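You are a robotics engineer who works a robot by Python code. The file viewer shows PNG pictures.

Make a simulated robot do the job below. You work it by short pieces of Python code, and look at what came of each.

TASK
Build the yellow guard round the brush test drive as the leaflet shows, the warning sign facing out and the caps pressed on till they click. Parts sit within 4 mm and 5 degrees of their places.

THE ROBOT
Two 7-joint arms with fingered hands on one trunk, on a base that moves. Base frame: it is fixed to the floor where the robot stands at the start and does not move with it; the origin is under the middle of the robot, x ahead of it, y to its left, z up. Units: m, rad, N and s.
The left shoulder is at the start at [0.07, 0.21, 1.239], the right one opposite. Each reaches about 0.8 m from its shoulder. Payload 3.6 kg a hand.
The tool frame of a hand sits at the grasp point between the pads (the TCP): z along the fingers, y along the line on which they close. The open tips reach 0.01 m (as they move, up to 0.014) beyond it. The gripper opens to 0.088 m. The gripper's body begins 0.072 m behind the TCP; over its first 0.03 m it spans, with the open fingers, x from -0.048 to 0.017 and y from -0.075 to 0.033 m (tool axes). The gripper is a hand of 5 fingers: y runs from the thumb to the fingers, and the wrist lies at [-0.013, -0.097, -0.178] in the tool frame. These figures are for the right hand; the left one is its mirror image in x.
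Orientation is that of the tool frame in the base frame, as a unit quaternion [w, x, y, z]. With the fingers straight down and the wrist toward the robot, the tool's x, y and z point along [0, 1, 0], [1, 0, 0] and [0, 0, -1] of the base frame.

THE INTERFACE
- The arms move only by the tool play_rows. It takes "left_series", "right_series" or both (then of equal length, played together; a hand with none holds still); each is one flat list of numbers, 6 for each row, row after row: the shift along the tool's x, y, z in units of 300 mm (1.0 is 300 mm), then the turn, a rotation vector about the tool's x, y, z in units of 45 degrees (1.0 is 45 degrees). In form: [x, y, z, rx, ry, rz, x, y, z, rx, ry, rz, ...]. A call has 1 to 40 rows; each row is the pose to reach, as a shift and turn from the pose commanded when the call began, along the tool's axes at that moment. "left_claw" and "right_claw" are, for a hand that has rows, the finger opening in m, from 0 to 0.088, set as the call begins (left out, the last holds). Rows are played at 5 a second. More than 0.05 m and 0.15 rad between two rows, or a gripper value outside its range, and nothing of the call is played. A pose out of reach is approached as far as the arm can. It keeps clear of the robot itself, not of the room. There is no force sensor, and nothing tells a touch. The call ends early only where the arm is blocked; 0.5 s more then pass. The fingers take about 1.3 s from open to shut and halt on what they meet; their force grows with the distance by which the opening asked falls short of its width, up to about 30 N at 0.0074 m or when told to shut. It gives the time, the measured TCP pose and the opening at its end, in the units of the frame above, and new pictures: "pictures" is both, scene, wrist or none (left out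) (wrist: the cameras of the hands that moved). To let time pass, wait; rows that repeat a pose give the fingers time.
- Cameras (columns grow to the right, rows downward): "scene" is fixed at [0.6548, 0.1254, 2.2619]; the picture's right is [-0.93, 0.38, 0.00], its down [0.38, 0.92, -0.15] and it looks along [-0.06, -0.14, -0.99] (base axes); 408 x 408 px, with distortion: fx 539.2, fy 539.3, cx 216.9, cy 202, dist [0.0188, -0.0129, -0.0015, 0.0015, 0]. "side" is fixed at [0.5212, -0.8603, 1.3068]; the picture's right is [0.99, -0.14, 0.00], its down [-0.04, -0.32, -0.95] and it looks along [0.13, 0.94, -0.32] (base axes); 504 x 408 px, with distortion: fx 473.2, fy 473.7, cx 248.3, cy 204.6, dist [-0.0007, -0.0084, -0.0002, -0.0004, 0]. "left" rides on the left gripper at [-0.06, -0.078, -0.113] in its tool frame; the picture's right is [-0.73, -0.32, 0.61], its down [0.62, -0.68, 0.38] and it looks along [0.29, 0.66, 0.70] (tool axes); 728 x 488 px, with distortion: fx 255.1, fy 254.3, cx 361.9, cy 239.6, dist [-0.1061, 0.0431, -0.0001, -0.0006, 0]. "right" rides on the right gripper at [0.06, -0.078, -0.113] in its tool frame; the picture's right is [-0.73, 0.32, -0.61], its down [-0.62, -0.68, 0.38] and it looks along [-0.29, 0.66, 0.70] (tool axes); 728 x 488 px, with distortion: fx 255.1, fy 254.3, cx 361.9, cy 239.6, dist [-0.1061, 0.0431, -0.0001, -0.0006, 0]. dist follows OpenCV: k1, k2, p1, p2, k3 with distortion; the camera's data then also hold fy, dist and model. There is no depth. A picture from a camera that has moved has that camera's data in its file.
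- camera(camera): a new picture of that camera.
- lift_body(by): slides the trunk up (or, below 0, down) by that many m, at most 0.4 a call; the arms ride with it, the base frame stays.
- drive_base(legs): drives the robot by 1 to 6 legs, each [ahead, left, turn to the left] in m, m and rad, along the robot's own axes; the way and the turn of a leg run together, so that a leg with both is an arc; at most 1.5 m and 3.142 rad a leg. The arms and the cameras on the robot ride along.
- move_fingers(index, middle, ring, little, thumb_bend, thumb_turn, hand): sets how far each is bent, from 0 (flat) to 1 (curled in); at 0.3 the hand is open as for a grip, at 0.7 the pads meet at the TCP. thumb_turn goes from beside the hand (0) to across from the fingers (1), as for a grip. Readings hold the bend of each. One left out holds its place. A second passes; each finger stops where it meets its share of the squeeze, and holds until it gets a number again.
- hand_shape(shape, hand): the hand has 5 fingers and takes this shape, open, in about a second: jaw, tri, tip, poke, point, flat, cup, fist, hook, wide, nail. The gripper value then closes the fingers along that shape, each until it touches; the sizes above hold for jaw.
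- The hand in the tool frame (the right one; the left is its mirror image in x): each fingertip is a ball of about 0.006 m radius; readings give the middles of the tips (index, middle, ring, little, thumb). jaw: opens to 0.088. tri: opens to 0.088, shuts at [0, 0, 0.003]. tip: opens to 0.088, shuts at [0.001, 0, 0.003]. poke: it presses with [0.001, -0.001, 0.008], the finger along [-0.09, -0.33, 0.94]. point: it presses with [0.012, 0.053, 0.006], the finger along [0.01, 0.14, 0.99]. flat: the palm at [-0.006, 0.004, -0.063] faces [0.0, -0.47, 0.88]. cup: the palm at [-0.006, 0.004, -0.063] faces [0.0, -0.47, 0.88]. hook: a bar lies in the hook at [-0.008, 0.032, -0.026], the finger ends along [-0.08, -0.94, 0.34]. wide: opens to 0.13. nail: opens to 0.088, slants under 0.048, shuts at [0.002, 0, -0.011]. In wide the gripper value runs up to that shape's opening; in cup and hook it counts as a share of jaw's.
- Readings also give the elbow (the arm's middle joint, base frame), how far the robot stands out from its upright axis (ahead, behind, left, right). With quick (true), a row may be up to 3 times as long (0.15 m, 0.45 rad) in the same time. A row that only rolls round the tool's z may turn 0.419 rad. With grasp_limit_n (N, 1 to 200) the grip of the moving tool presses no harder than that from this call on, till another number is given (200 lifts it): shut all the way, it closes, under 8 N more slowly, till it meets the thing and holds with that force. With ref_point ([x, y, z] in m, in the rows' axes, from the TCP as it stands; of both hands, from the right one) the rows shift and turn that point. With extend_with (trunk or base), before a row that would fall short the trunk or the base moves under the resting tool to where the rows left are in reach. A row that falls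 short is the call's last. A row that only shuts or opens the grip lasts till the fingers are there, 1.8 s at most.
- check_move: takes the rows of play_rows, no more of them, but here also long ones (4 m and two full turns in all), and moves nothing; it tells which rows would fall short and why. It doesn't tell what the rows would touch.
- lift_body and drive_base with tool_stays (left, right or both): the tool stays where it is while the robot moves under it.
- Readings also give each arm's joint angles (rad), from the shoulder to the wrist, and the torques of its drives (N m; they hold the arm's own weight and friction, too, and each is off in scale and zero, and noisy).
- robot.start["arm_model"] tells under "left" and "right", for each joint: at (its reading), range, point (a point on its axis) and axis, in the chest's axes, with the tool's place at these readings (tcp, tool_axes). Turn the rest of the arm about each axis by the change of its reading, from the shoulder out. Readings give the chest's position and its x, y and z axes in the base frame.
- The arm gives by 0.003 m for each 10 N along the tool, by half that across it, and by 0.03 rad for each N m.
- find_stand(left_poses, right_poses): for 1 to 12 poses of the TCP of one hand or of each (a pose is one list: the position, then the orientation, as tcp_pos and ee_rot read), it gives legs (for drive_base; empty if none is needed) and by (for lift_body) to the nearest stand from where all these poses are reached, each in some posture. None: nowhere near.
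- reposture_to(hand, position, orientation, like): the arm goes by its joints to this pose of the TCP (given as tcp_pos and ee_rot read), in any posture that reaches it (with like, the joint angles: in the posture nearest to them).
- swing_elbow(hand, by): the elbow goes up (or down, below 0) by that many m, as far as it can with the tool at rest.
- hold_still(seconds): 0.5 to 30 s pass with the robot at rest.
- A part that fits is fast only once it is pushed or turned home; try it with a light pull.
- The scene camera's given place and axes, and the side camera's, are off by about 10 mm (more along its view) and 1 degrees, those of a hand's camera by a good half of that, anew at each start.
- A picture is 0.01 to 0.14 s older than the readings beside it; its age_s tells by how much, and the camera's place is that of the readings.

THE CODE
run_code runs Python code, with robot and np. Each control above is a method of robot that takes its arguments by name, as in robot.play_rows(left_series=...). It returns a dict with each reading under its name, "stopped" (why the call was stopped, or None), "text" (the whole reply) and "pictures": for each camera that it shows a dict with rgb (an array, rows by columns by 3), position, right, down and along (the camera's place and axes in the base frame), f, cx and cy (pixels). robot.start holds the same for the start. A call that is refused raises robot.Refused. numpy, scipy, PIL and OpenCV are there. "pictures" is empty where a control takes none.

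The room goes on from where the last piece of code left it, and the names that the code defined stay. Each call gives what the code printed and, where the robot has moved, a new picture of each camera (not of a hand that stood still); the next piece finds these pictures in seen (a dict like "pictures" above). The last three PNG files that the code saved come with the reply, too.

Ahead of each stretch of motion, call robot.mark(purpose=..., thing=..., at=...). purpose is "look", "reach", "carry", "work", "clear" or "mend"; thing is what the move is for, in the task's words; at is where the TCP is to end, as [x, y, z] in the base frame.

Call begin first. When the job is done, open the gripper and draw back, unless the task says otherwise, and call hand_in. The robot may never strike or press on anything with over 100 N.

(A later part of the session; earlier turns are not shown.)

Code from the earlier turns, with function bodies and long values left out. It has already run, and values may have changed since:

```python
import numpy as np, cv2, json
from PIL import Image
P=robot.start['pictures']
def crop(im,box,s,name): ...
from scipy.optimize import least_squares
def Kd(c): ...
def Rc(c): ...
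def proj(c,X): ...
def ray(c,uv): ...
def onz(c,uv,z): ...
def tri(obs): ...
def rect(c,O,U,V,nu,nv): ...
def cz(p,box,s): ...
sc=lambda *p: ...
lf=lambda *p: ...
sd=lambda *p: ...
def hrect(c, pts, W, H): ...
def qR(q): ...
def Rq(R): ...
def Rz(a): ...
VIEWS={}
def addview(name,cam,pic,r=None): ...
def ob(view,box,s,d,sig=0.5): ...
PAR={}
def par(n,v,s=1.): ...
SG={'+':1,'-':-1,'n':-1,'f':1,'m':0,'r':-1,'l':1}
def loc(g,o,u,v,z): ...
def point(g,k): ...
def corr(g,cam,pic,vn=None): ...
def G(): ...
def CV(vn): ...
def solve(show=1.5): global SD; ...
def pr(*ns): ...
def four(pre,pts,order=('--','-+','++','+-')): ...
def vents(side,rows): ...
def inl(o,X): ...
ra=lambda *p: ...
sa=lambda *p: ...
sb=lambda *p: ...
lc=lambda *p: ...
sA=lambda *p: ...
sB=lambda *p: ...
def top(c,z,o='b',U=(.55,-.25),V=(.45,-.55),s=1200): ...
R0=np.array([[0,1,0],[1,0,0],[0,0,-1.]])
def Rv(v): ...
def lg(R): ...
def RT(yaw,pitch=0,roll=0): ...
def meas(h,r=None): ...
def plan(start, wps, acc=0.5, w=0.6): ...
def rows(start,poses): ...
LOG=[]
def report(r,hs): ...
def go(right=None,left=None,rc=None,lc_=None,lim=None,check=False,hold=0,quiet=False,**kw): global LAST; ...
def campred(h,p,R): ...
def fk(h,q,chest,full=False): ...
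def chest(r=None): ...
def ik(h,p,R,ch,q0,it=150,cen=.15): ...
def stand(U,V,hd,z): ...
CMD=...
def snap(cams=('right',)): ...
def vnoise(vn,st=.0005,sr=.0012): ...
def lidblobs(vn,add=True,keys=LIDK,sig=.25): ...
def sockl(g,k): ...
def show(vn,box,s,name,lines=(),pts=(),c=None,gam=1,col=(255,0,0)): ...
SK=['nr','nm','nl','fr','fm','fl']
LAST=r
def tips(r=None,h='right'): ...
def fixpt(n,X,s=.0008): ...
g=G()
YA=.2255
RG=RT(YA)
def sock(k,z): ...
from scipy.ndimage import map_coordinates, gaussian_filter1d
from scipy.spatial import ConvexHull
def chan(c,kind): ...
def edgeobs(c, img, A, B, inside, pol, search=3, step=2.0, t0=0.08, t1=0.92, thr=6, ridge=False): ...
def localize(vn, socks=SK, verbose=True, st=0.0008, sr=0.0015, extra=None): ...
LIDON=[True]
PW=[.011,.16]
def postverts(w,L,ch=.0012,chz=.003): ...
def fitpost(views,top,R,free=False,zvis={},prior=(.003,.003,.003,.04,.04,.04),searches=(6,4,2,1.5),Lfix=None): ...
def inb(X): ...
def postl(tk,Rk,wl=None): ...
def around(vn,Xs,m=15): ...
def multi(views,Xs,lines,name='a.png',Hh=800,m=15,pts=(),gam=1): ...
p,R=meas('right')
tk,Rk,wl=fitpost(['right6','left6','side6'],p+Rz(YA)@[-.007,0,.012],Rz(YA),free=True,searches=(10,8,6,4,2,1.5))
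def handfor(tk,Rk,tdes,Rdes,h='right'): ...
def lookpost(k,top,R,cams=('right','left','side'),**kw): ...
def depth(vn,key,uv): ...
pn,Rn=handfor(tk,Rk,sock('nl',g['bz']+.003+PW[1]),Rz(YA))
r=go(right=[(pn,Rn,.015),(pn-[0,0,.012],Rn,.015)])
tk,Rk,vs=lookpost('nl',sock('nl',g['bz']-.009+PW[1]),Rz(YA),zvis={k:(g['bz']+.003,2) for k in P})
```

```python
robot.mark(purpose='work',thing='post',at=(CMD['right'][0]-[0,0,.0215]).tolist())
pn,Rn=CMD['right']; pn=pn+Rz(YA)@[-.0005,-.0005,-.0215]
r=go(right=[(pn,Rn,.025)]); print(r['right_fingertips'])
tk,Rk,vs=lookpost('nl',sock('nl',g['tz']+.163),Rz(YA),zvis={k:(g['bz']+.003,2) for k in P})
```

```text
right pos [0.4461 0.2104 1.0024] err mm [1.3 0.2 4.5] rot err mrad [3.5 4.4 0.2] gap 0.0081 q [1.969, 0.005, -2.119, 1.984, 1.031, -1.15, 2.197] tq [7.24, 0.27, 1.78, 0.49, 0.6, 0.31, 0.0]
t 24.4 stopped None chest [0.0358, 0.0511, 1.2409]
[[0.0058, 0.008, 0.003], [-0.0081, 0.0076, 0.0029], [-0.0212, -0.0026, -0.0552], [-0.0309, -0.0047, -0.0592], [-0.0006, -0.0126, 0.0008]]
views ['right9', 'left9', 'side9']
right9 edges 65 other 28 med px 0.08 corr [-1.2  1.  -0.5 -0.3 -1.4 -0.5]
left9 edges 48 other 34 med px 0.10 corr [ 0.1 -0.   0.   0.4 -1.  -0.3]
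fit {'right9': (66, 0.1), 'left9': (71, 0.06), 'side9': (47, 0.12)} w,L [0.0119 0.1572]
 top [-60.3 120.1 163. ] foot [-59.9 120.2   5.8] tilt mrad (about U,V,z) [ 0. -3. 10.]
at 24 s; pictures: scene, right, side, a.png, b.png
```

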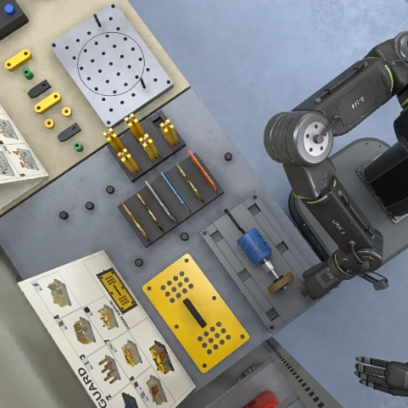

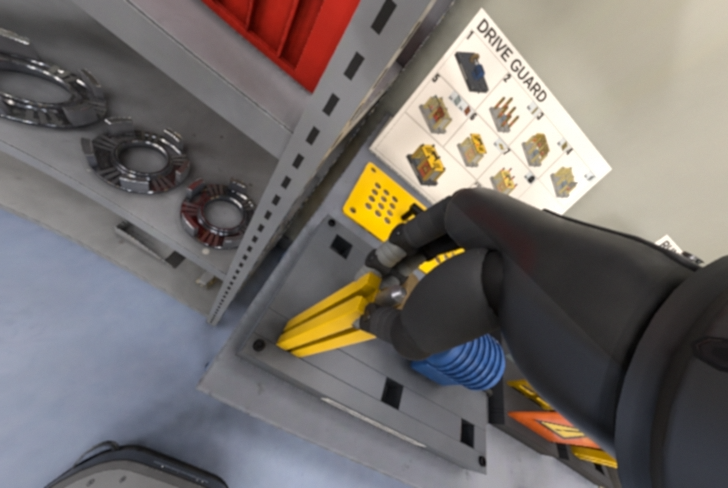

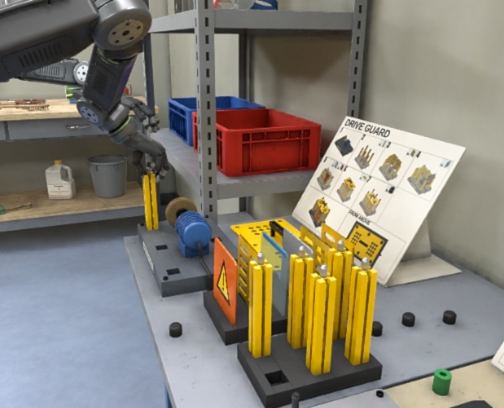

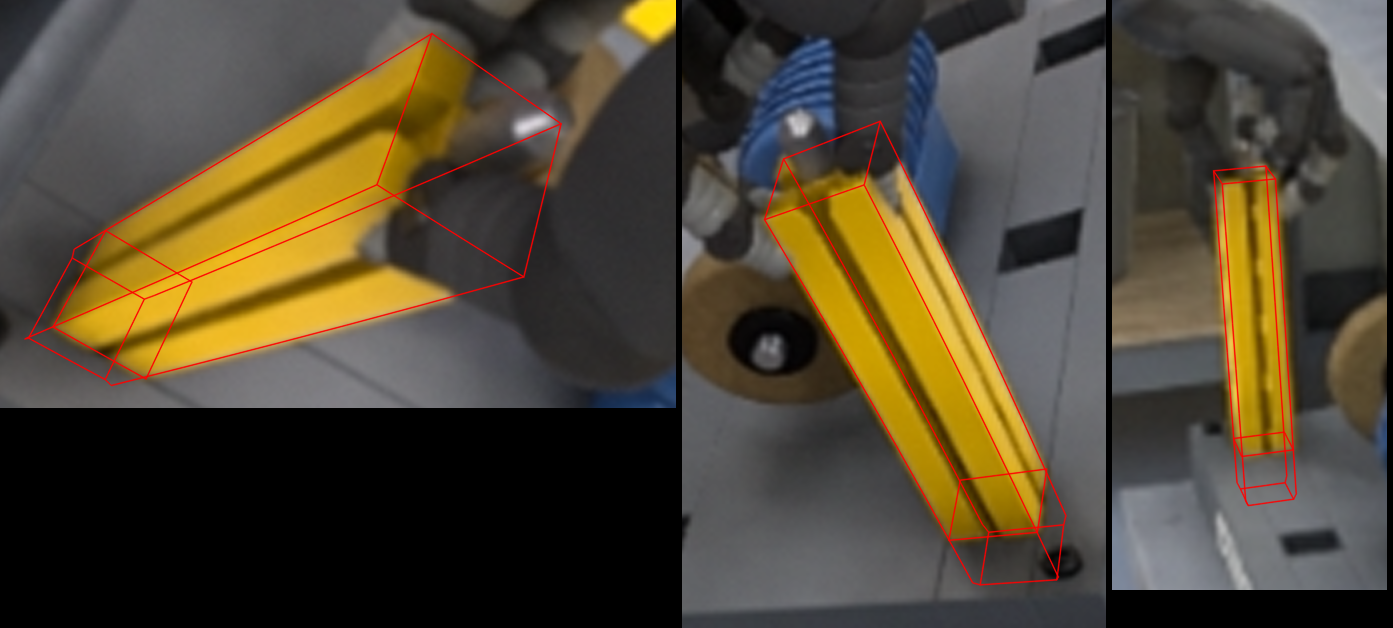

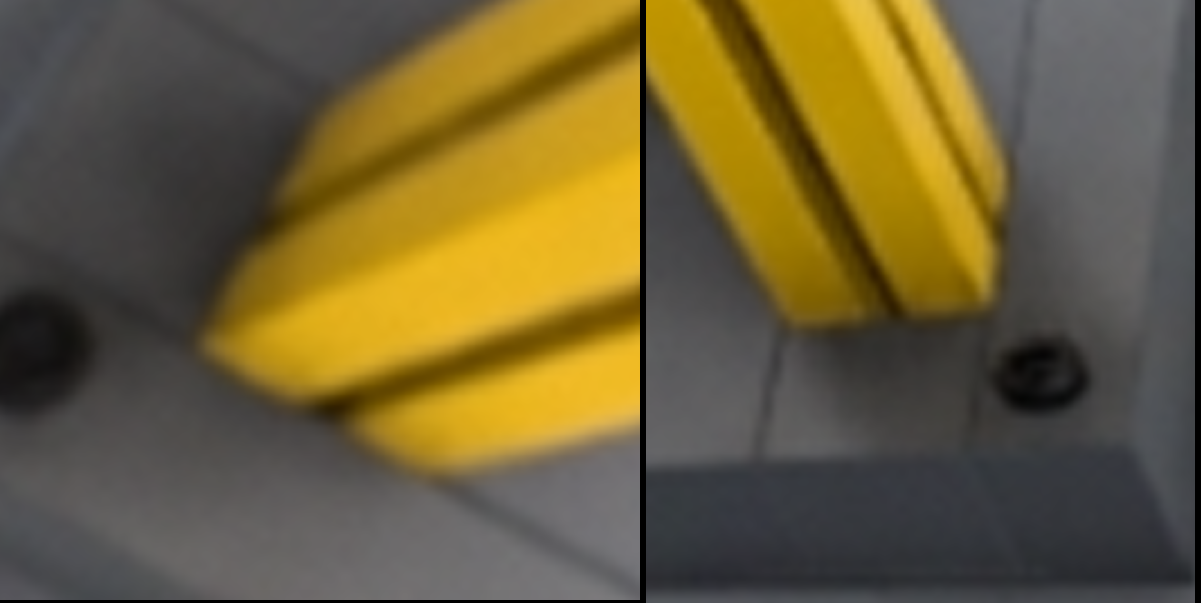

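```python
pn,Rn=CMD['right']
robot.mark(purpose='clear',thing='post',at=(pn+[0,0,.06]).tolist())
r=go(right=[(pn+[0,0,.0035],Rn,.01)],rc=.046,hold=1); print(r['right_fingertips'])
tk,Rk,vs=lookpost('nl',sock('nl',g['tz']+.163),Rz(YA),zvis={k:(g['bz']+.003,2) for k in P})
```

```text
right pos [0.4497 0.2113 1.003 ] err mm [4.9 1.1 1.6] rot err mrad [-2.1  4.  -4.2] gap 0.0406 q [1.97, 0.009, -2.117, 1.983, 1.037, -1.152, 2.192] tq [8.6, -0.72, 4.01, 2.17, 1.05, 0.86, 0.05]
t 25.5 stopped None chest [0.0367, 0.0511, 1.2412]
[[0.0069, 0.0263, 0.0031], [-0.0079, 0.026, 0.0028], [-0.0214, -0.0048, -0.0504], [-0.031, -0.0064, -0.0567], [-0.0024, -0.0216, 0.0004]]
views ['right10', 'left10', 'side10']
right10 edges 66 other 34 med px 0.09 corr [-0.9  0.3 -0.1  0.4  0.2 -0.2]
left10 edges 46 other 32 med px 0.08 corr [ 0.  -0.5 -0.5  1.1 -0.1 -0.2]
fit {'right10': (61, 0.11), 'left10': (71, 0.07), 'side10': (47, 0.13)} w,L [0.0119 0.1572]
 top [-65.2 118.6 163. ] foot [-59.4 120.    5.9] tilt mrad (about U,V,z) [  9. -37. -15.]
at 26 s; pictures: scene, right, side, a.png, b.png
```

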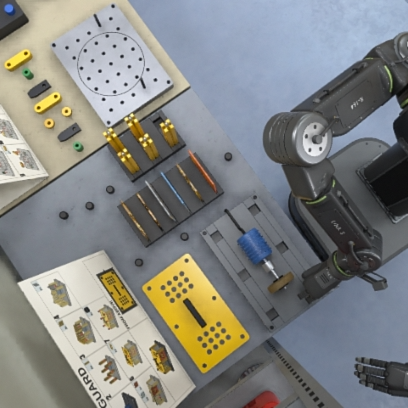

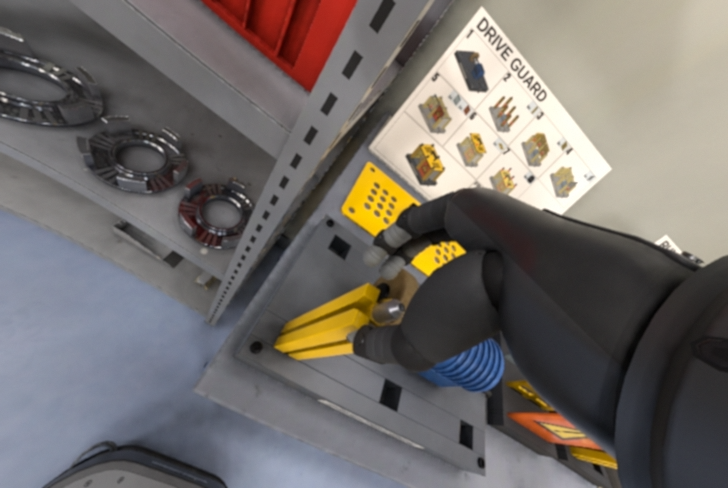

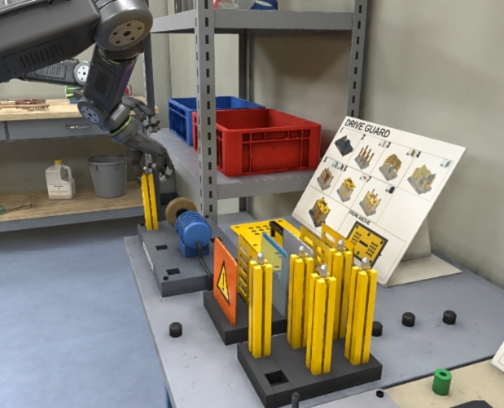

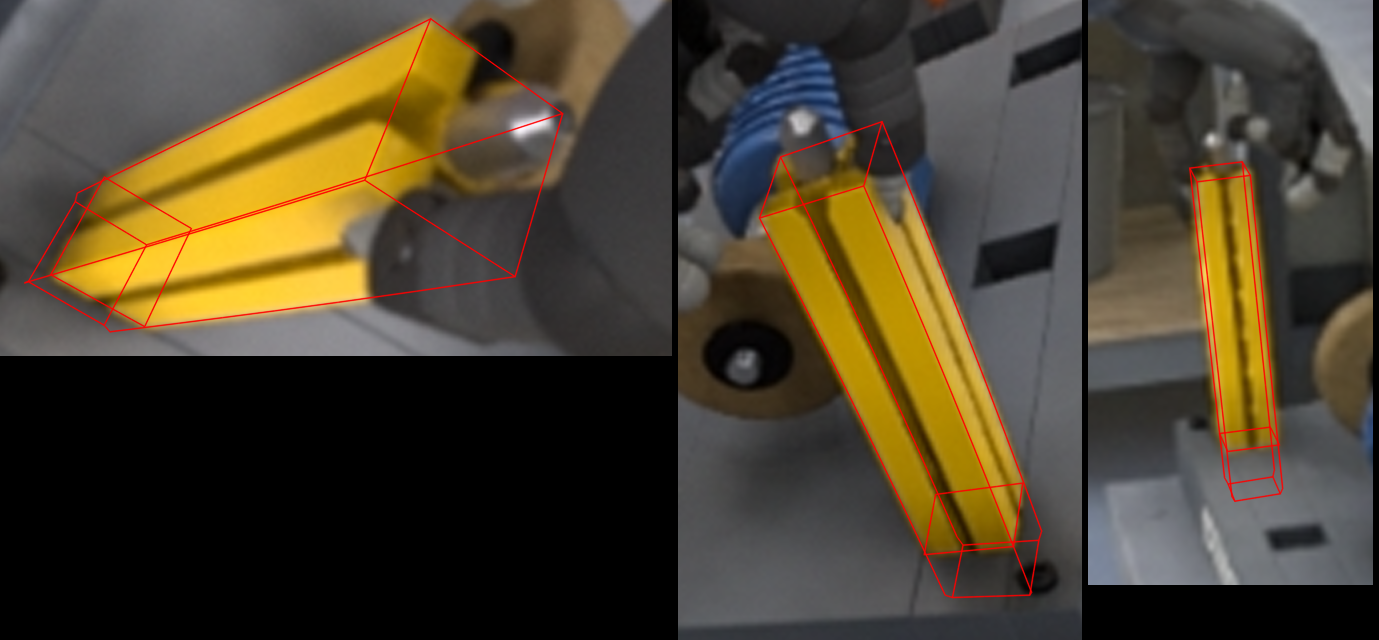

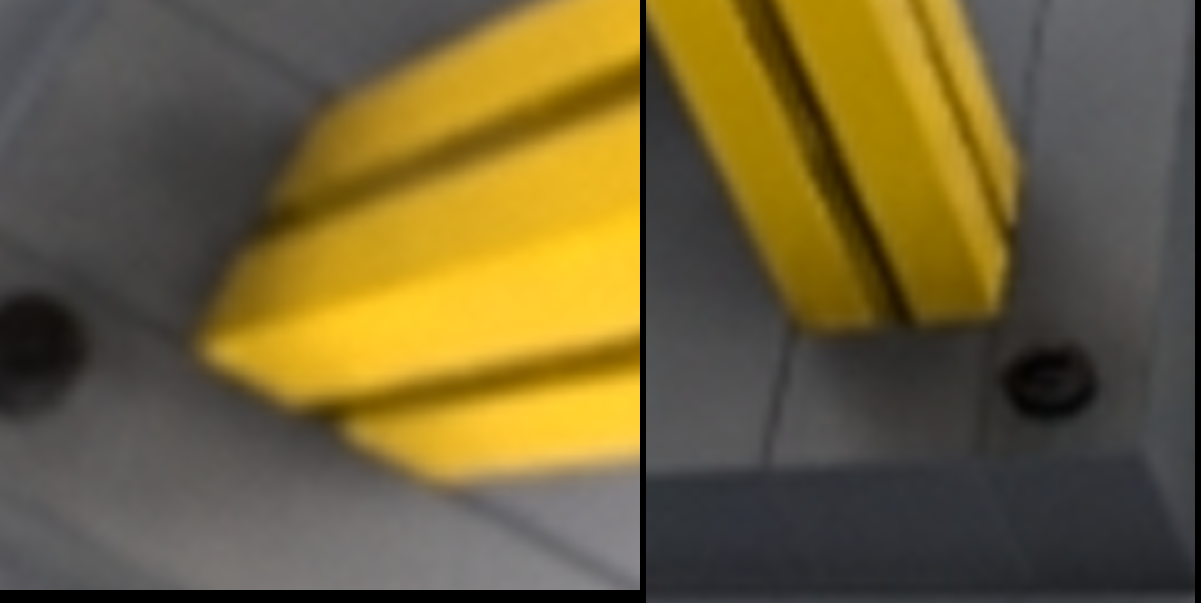

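```python
def force(r,r0,h='right'):
    T_,R_,pts,axs=fk(h,r[h+'_joint angles'],chest(r),True); J=np.cross(axs,T_-pts)
    dt=np.array(r[h+'_joint torques'])-np.array(r0[h+'_joint torques']); wv=1/np.array([.4,.4,.3,.25,.1,.1,.1])
    return np.round(Rz(-YA)@np.linalg.lstsq(J*wv[:,None],dt*wv,rcond=None)[0],1)  # force the hand exerts, bench axes
free=LOG[-3]; print(force(LOG[-2],free),force(LOG[-1],free))
robot.mark(purpose='mend',thing='post',at=CMD['right'][0].tolist())
r=go(right=[(*CMD['right'],.01)],rc=.07,hold=4); print(r['right_fingertips'],force(r,free))
tk,Rk,vs=lookpost('nl',sock('nl',g['tz']+.163),Rz(YA),zvis={k:(g['bz']+.003,2) for k in P})
```

```text
[-2.5 -0.9 -9.1] [-9.5 -1.  -2.5]
right pos [0.4454 0.2107 1.0016] err mm [0.6 0.5 0.2] rot err mrad [ 0.7  4.1 -1.4] gap 0.0683 q [1.969, 0.007, -2.119, 1.988, 1.031, -1.154, 2.199] tq [11.5, 1.24, 3.97, -0.98, -0.37, -0.15, 0.13]
t 27.2 stopped None chest [0.0366, 0.0516, 1.2408]
[[0.0066, 0.0415, 0.0026], [-0.0067, 0.0409, 0.0026], [-0.0208, -0.0056, -0.0457], [-0.031, -0.0075, -0.0521], [0.0002, -0.042, 0.0023]] [-1.5 -0.9  0.6]
views ['right11', 'left11', 'side11']
right11 edges 62 other 34 med px 0.08 corr [-1.   0.9 -0.9 -0.7 -0.4 -1.3]
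left11 edges 48 other 34 med px 0.09 corr [ 0.3 -0.7 -0.4  1.3 -0.   0.3]
fit {'right11': (66, 0.08), 'left11': (73, 0.06), 'side11': (48, 0.16)} w,L [0.0119 0.1572]
 top [-59.4 119.7 163.1] foot [-59.7 120.1   5.9] tilt mrad (about U,V,z) [ 3.  2. -8.]
at 27 s; pictures: scene, right, side, a.png, b.png
```

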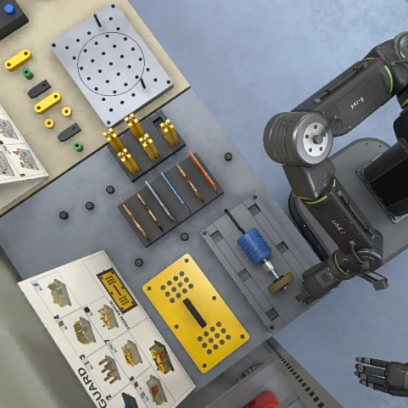

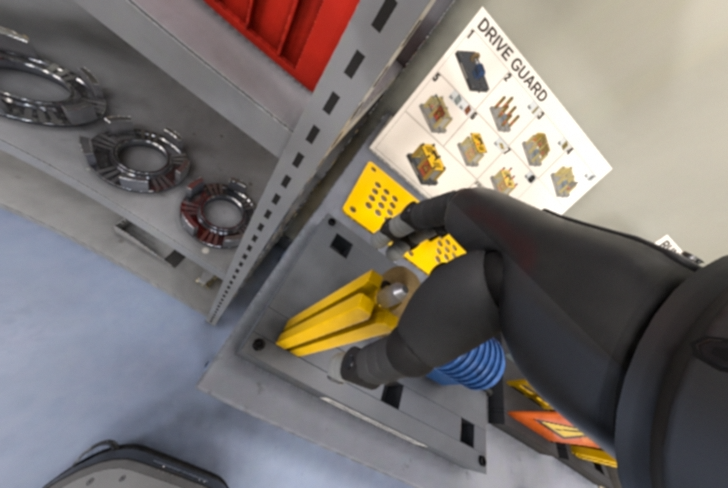

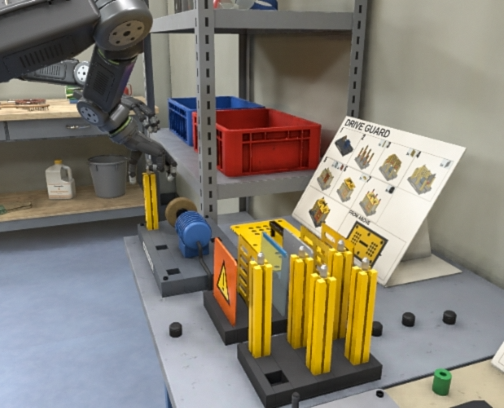

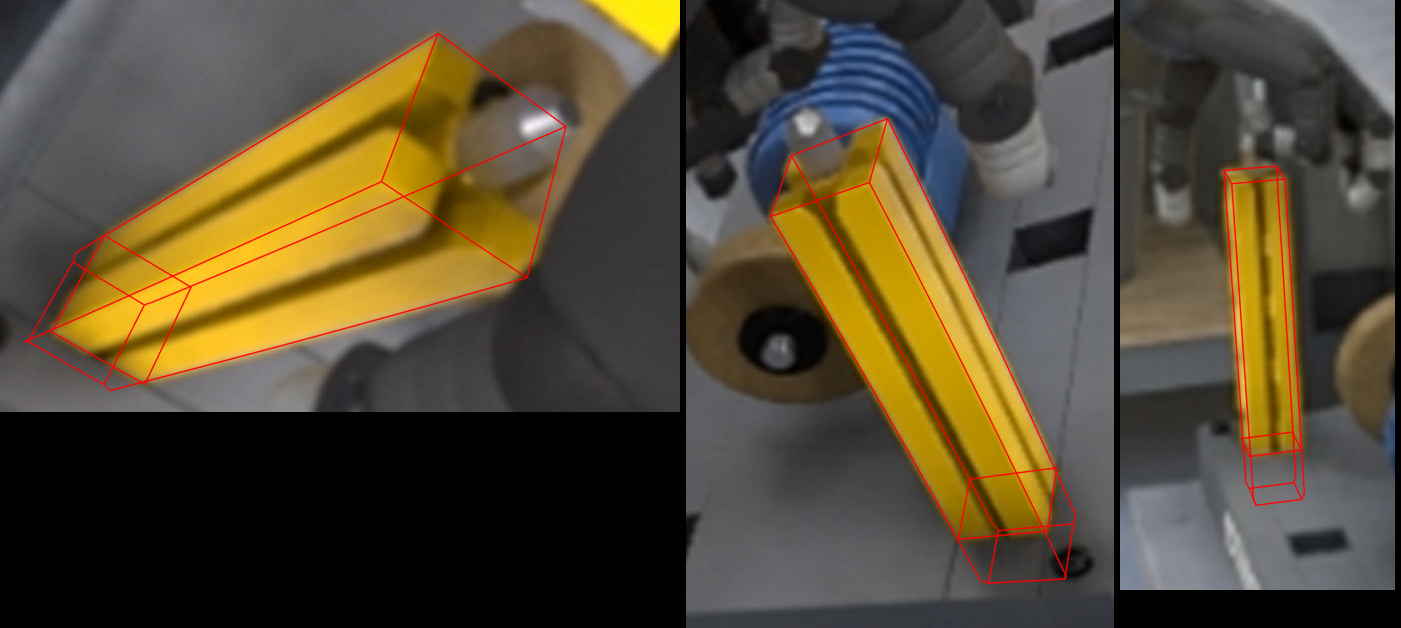

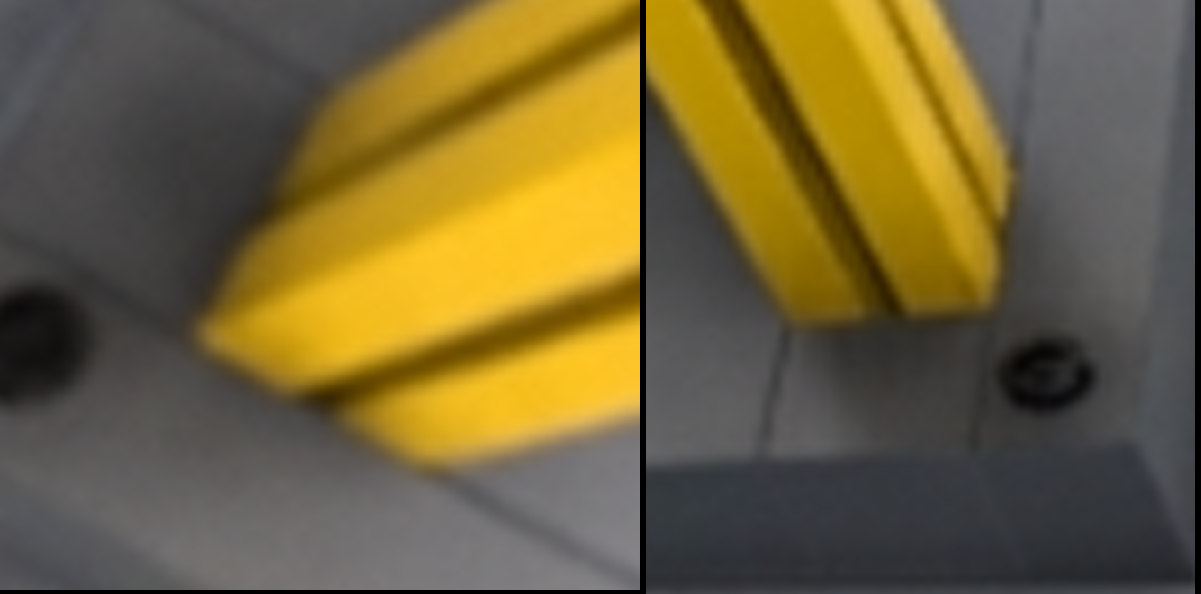

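```python
UU=Rz(YA)@[1,0,0]; VV=Rz(YA)@[0,1,0]; ZZ=np.array([0,0,1.])
def postgrip(k): return point(G(),f'po_{k}_c')+.0035*UU-.013*ZZ
def topost(k):
    p0,R_=CMD['right']; pg=postgrip(k)
    robot.mark(purpose='reach',thing='post',at=pg.tolist())
    mid=[(loc(g,'b',max(inl('b',p0)[0],-.03),-.15,1.10),RG,.24,.08)] if inl('b',p0)[1]>-.06 else []
    r=go(right=[(np.r_[p0[:2],1.095],R_,.12,.04)]+mid+[(np.r_[pg[:2],1.095],RG,.24,.03),(pg+[0,0,.045],RG,.1)])
    vs=snap(('right',)); pk=[point(g,f'po_{k}_{o}') for o in('--','-+','++','+-','s')]
    show(vs[0],around(vs[0],pk,45),6,'a.png',pts=pk); return vs
vs=topost('mr')
```

```text
right pos [ 0.696  -0.3265  1.0467] err mm [ 0.6  0.3 -0.2] rot err mrad [ 1.2  1.6 -2.9] gap 0.0683 q [1.885, 1.25, -2.065, 1.321, 1.712, -0.759, 0.01] tq [10.5, -2.52, 4.94, -0.31, 0.01, 0.45, 0.13]
t 32.5 stopped None chest [0.0373, 0.0486, 1.244]
views ['right12']
at 33 s; pictures: scene, right, side, a.png
```

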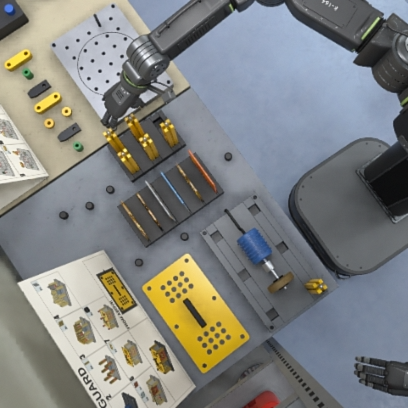

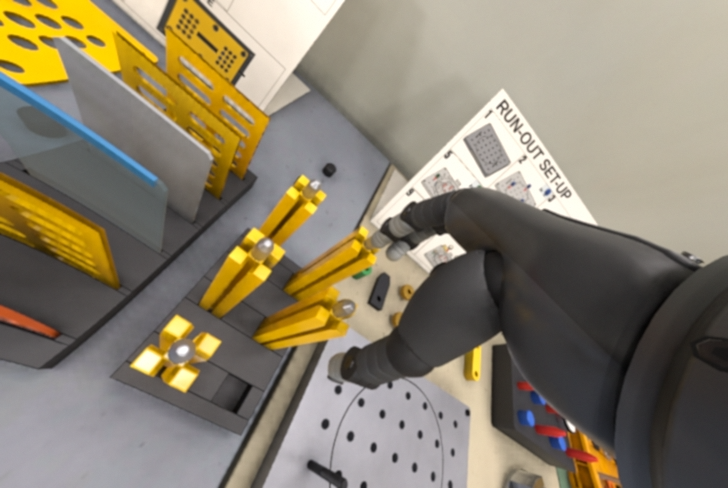

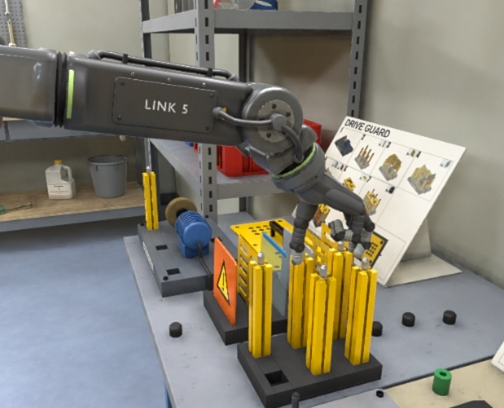

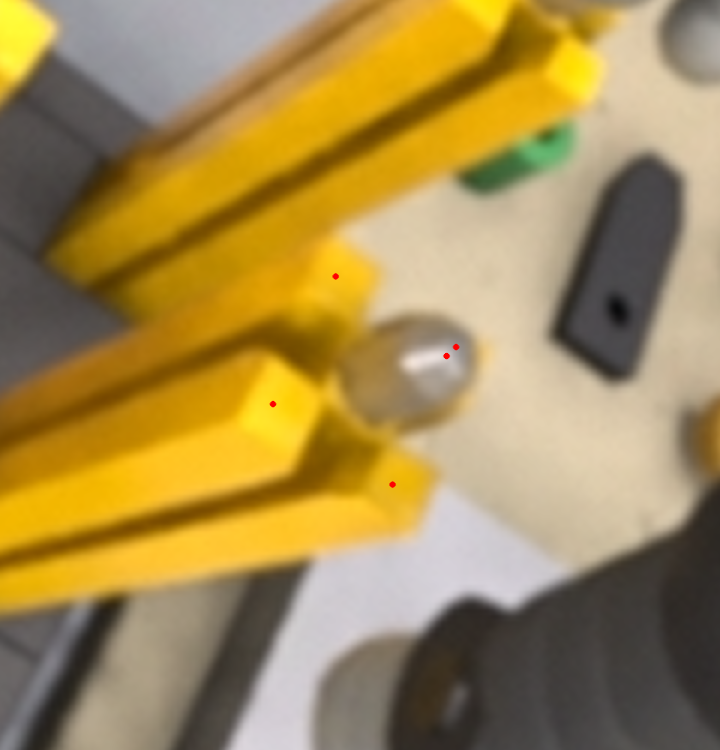

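```python
def grabpost(k,lim=9,off=np.zeros(3)):
    pg=postgrip(k)+off
    r=go(right=[(pg+[0,0,.03],RG,.05,.01),(pg,RG,.06)],rc=.04)
    e=meas('right')[0]-pg; e[2]=0
    r=go(right=[(pg-(.7*e if np.linalg.norm(e)>.0012 else 0),RG,.02)],rc=0.,lim=lim); print(r['right_fingertips'])
    vs=snap(('right','side'))
    a=show(vs[0],(240,170,440,400),4,None); b=show(vs[1],(230,170,410,400),4,None); Image.fromarray(np.hstack([a,b])).save('a.png')
    return vs
vs=grabpost('mr',off=-.0005*VV)
```

```text
right pos [ 0.6981 -0.3262  1.0026] err mm [2.6 1.1 0.7] rot err mrad [ 1.2  1.6 -2.9] gap 0.0394 q [1.766, 1.227, -2.063, 1.29, 1.73, -0.648, -0.005] tq [9.79, -2.12, 4.92, -0.74, 0.13, 0.52, 0.1]
t 34.0 stopped None chest [0.0374, 0.0486, 1.244]
right pos [ 0.6953 -0.3269  1.0016] err mm [ 1.6  1.1 -0.3] rot err mrad [ 1.2  1.6 -2.9] gap 0.0232 q [1.768, 1.236, -2.065, 1.3, 1.723, -0.646, -0.002] tq [9.89, -1.6, 4.82, -0.71, 0.13, 0.42, 0.08]
t 34.8 stopped None chest [0.0373, 0.0486, 1.244]
[[0.0068, 0.0169, 0.0034], [-0.0079, 0.0154, 0.0051], [-0.0208, -0.0056, -0.0457], [-0.031, -0.0075, -0.0521], [0.0002, -0.0201, 0.0031]]
views ['right13', 'side13']
at 35 s; pictures: scene, right, side, a.png
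```

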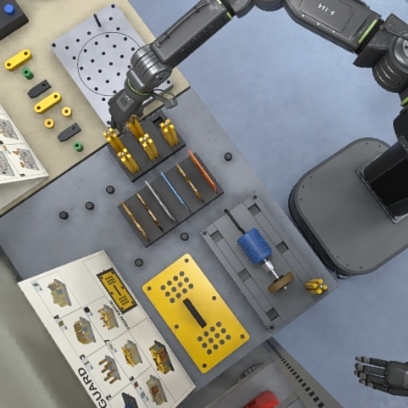

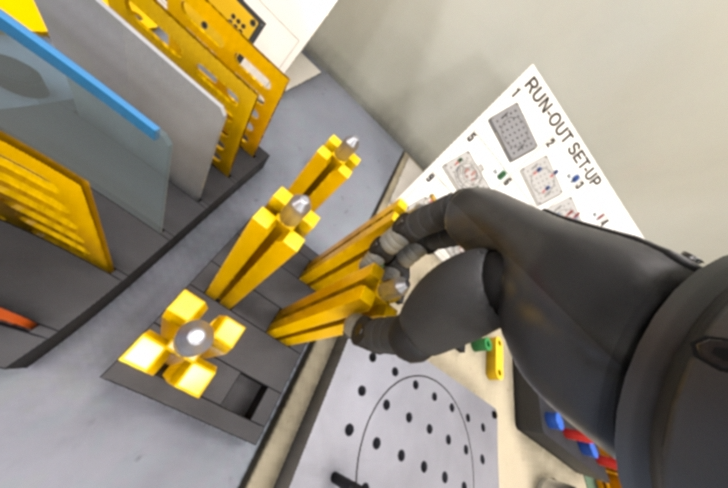

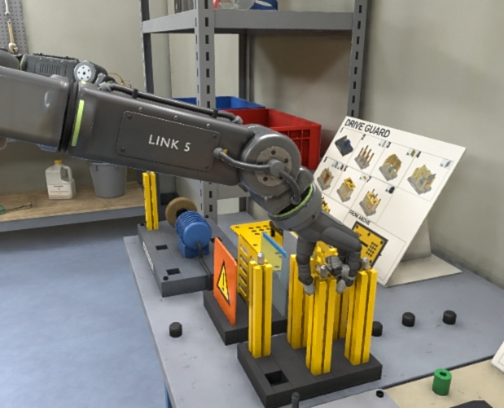

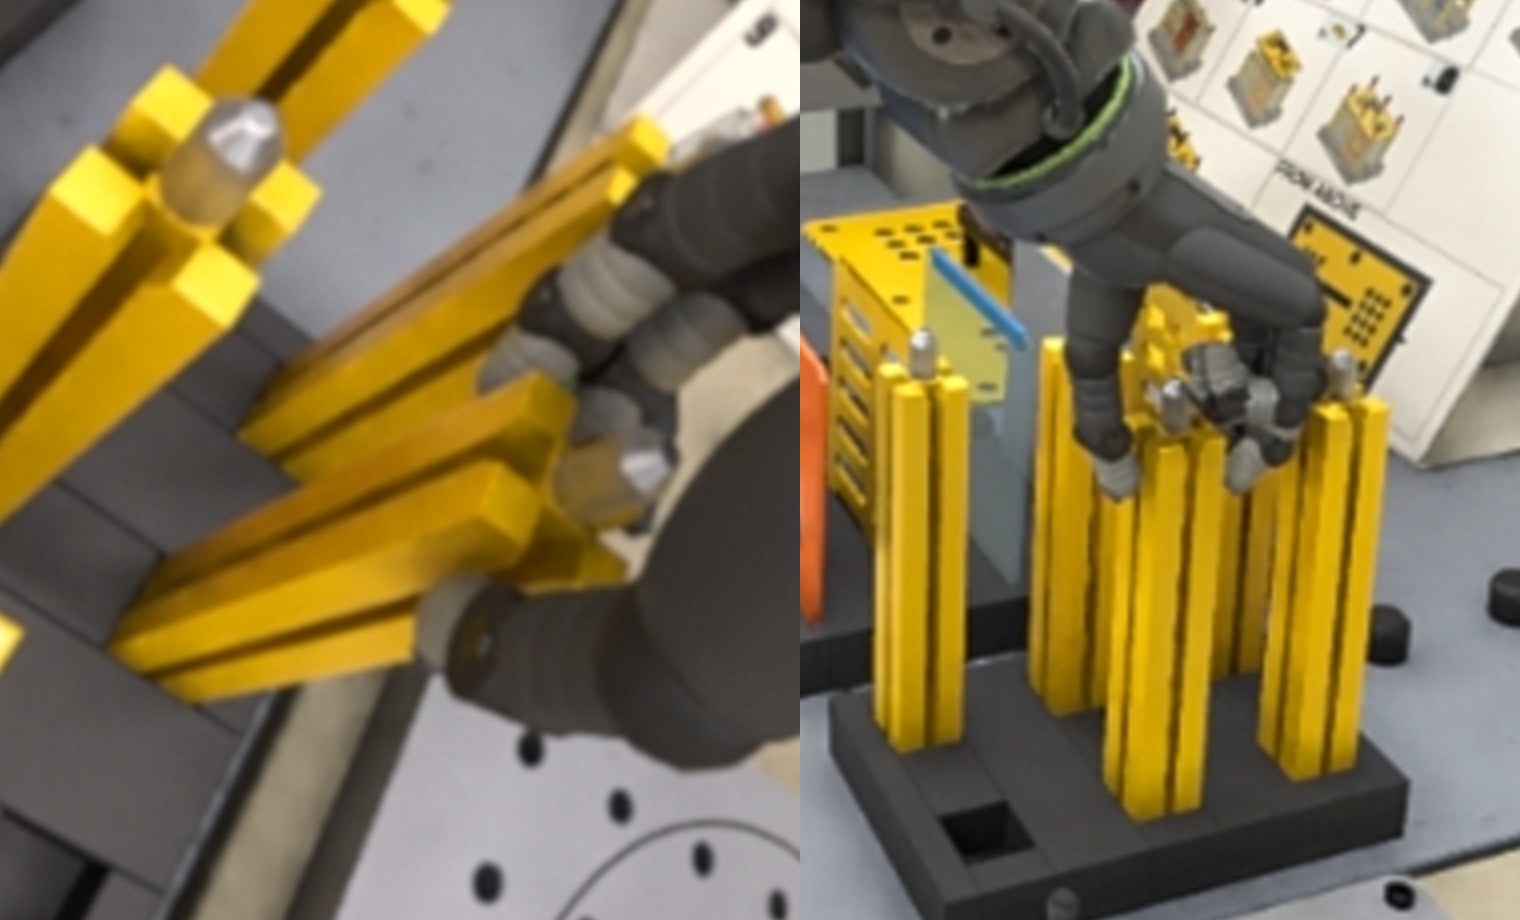

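```python
r=robot.camera(camera='right'); print(r.get('right_finger_gap'),r.get('right_fingertips'))
INH={'t':np.array([0,-.0035,-.013]),'R':R0.T}   # post top and axes in the tool frame
def carrypost(k,clear=.012):
    p0,R_=CMD['right']; top=sock(k,g['bz']+clear+PW[1]); Rn=Rz(YA)@INH['R'].T; pt=top-Rn@INH['t']
    u=inl('b',p0)[0]; uk=SG[k[0]]*.06
    w=[(p0+[0,0,.03],R_,.05,.01),(p0+[0,0,.21],R_,.18,.04),(loc(g,'b',(u+uk)/2*.6+.4*uk,-.22,1.21),RG,.22,.05),(np.r_[pt[:2],1.2],Rn,.22,.05),(pt,Rn,.14)]
    r=go(right=w,check=True)
    if 'every row is in reach' not in r['text']: return
    robot.mark(purpose='carry',thing='post',at=(pt-[0,0,.026+clear]).tolist())
    r=go(right=w); print(r['right_fingertips']); p,R=meas('right')
    return lookpost(k,p+R@INH['t'],R@INH['R'],searches=(10,8,6,4,2,1.5))
tk,Rk,vs=carrypost('fl')
```

```text
None None
28 rows every row is in reach
right fingertips at the last pose, as now bent (base frame): [[0.572, 0.245, 1.036], [0.574, 0.23, 1.035], [0.556, 0.213, 1.085], [0.557, 0.203, 1.091], [0.538, 0.23, 1.036]]
right pos [0.5568 0.2341 1.04  ] err mm [-0.4 -0.2  0.7] rot err mrad [ 1.2  1.6 -2.9] gap 0.0143 q [1.906, 0.028, -2.047, 1.545, 1.23, -1.084, 1.655] tq [14.14, 1.26, 4.51, -1.57, -0.56, 0.08, 0.08]
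t 41.7 stopped None chest [0.0377, 0.0516, 1.2422]
[[0.0074, 0.01, 0.0022], [-0.0082, 0.0108, 0.002], [-0.0205, -0.005, -0.0553], [-0.031, -0.0046, -0.0583], [-0.0006, -0.0159, 0.0021]]
views ['right14', 'left14', 'side14']
right14 edges 48 other 28 med px 0.10 corr [-0.6  0.3 -0.9  0.8 -1.3 -0.3]
left14 edges 38 other 34 med px 0.11 corr [ 0.4  0.8 -0.3 -0.8  0.3  0.6]
fit {'right14': (67, 0.08), 'left14': (102, 0.18), 'side14': (50, 0.1)} w,L [0.0119 0.1572]
 top [ 56.5 120.7 194.7] foot [ 59.7 118.1  37.6] tilt mrad (about U,V,z) [-17. -21.  26.]
at 42 s; pictures: scene, right, side, a.png, b.png
```

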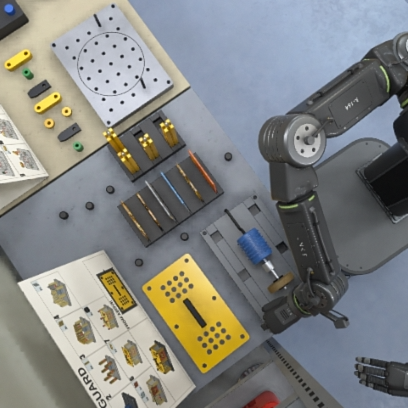

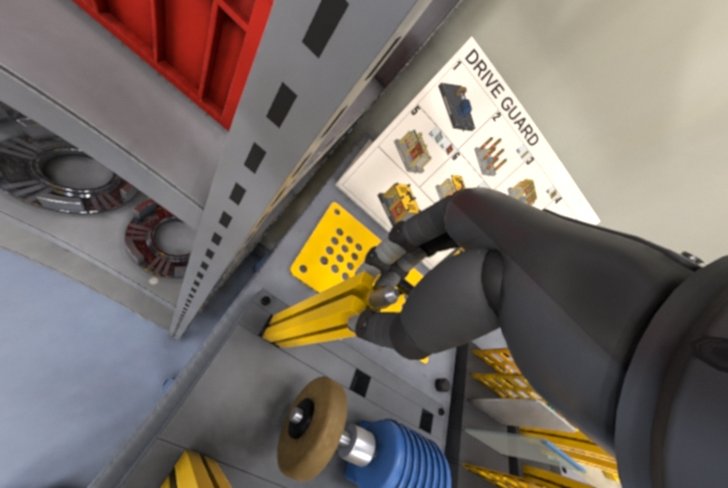

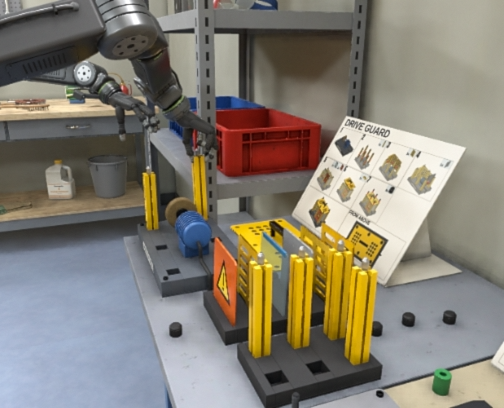

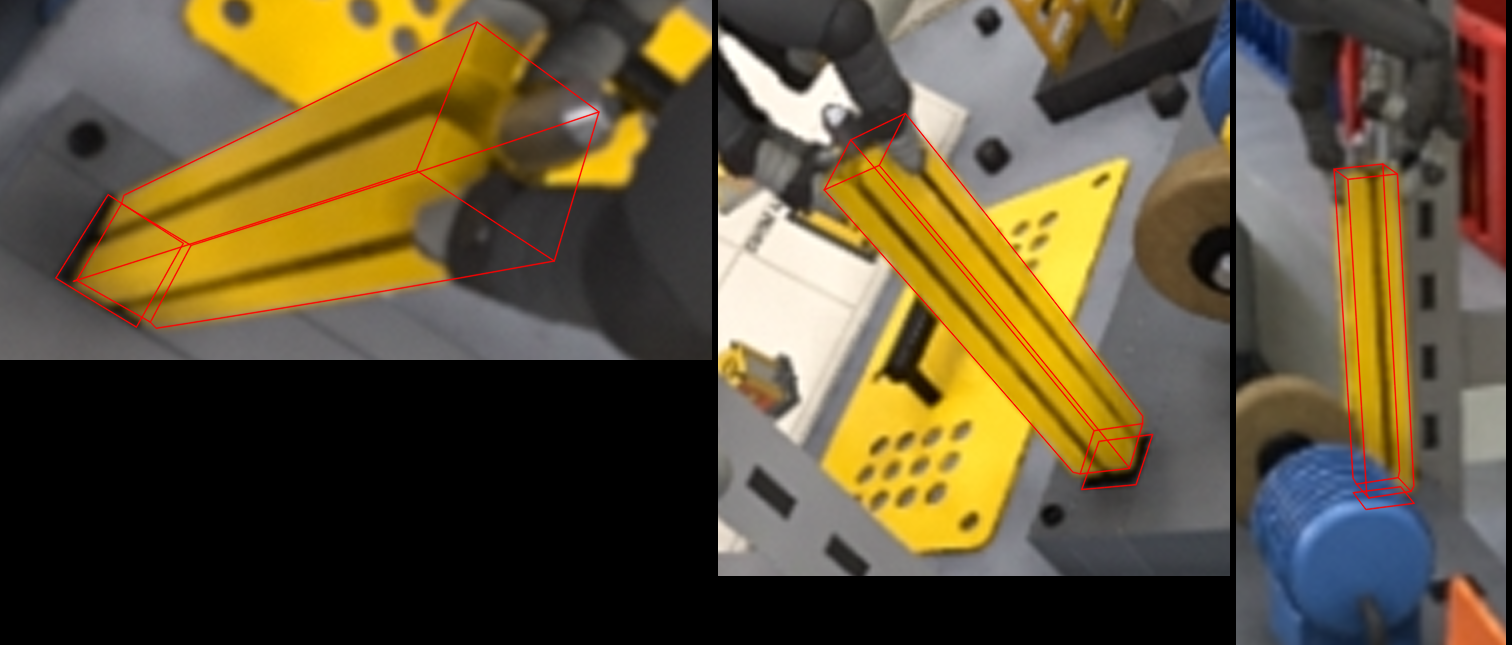

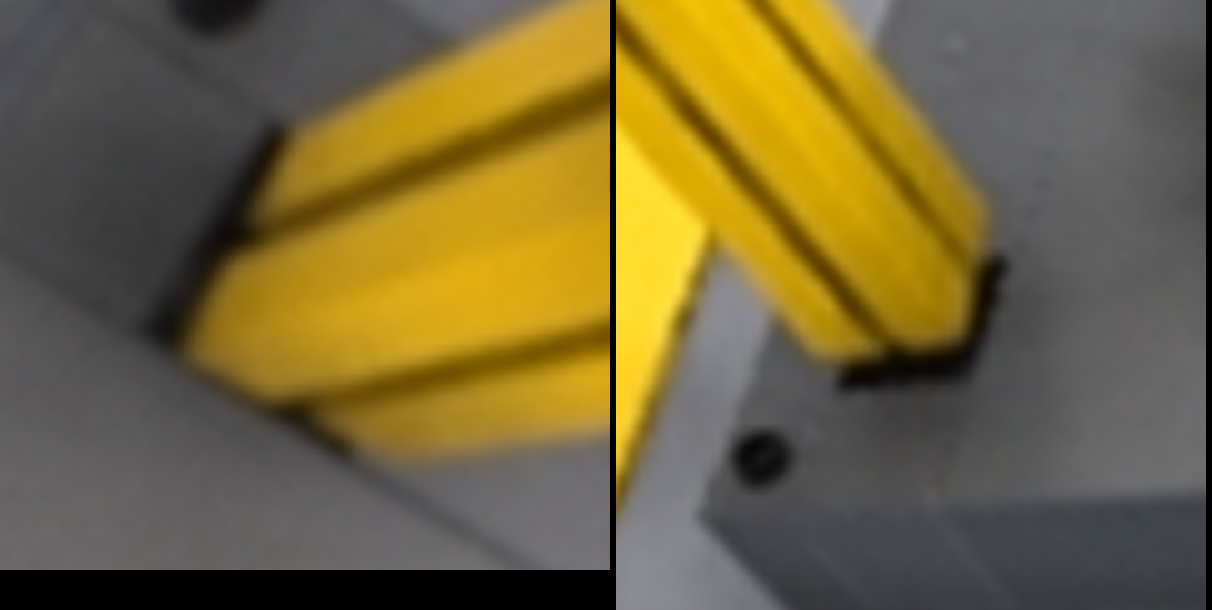

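```python
ZV={k:(g['bz']+.003,2) for k in P}
def enter(k,tk,Rk,deep=.008):
    global free
    free=LAST
    pn,Rn=handfor(tk,Rk,sock(k,g['bz']+.003+PW[1]),Rz(YA))
    r=go(right=[(pn,Rn,.015),(pn-ZZ*(.003+deep),Rn,.018)]); print('force',force(r,free))
    return lookpost(k,sock(k,g['bz']-deep+PW[1]),Rz(YA),zvis=ZV)
tk,Rk,vs=enter('fl',tk,Rk)
```

```text
right pos [0.5611 0.2334 1.0267] err mm [ 0.4 -1.   1.5] rot err mrad [-2.   1.5  2.9] gap 0.0128 q [1.871, 0.028, -2.051, 1.515, 1.232, -1.072, 1.653] tq [13.7, 0.55, 4.39, -1.68, -0.52, 0.04, 0.12]
t 43.1 stopped None chest [0.0377, 0.0517, 1.2422]
force [ 0.2  0.2 -0.8]
views ['right15', 'left15', 'side15']
right15 edges 43 other 24 med px 0.08 corr [-0.7  1.  -0.1  0.  -1.8 -0.7]
left15 edges 35 other 34 med px 0.10 corr [ 0.3  0.8 -0.4 -0.9  0.2  0.7]
fit {'right15': (67, 0.03), 'left15': (86, 0.18), 'side15': (47, 0.08)} w,L [0.0119 0.1572]
 top [ 60.  118.5 178.9] foot [ 60.7 120.   21.8] tilt mrad (about U,V,z) [ 10.  -4. -11.]
at 43 s; pictures: scene, right, side, a.png, b.png
```

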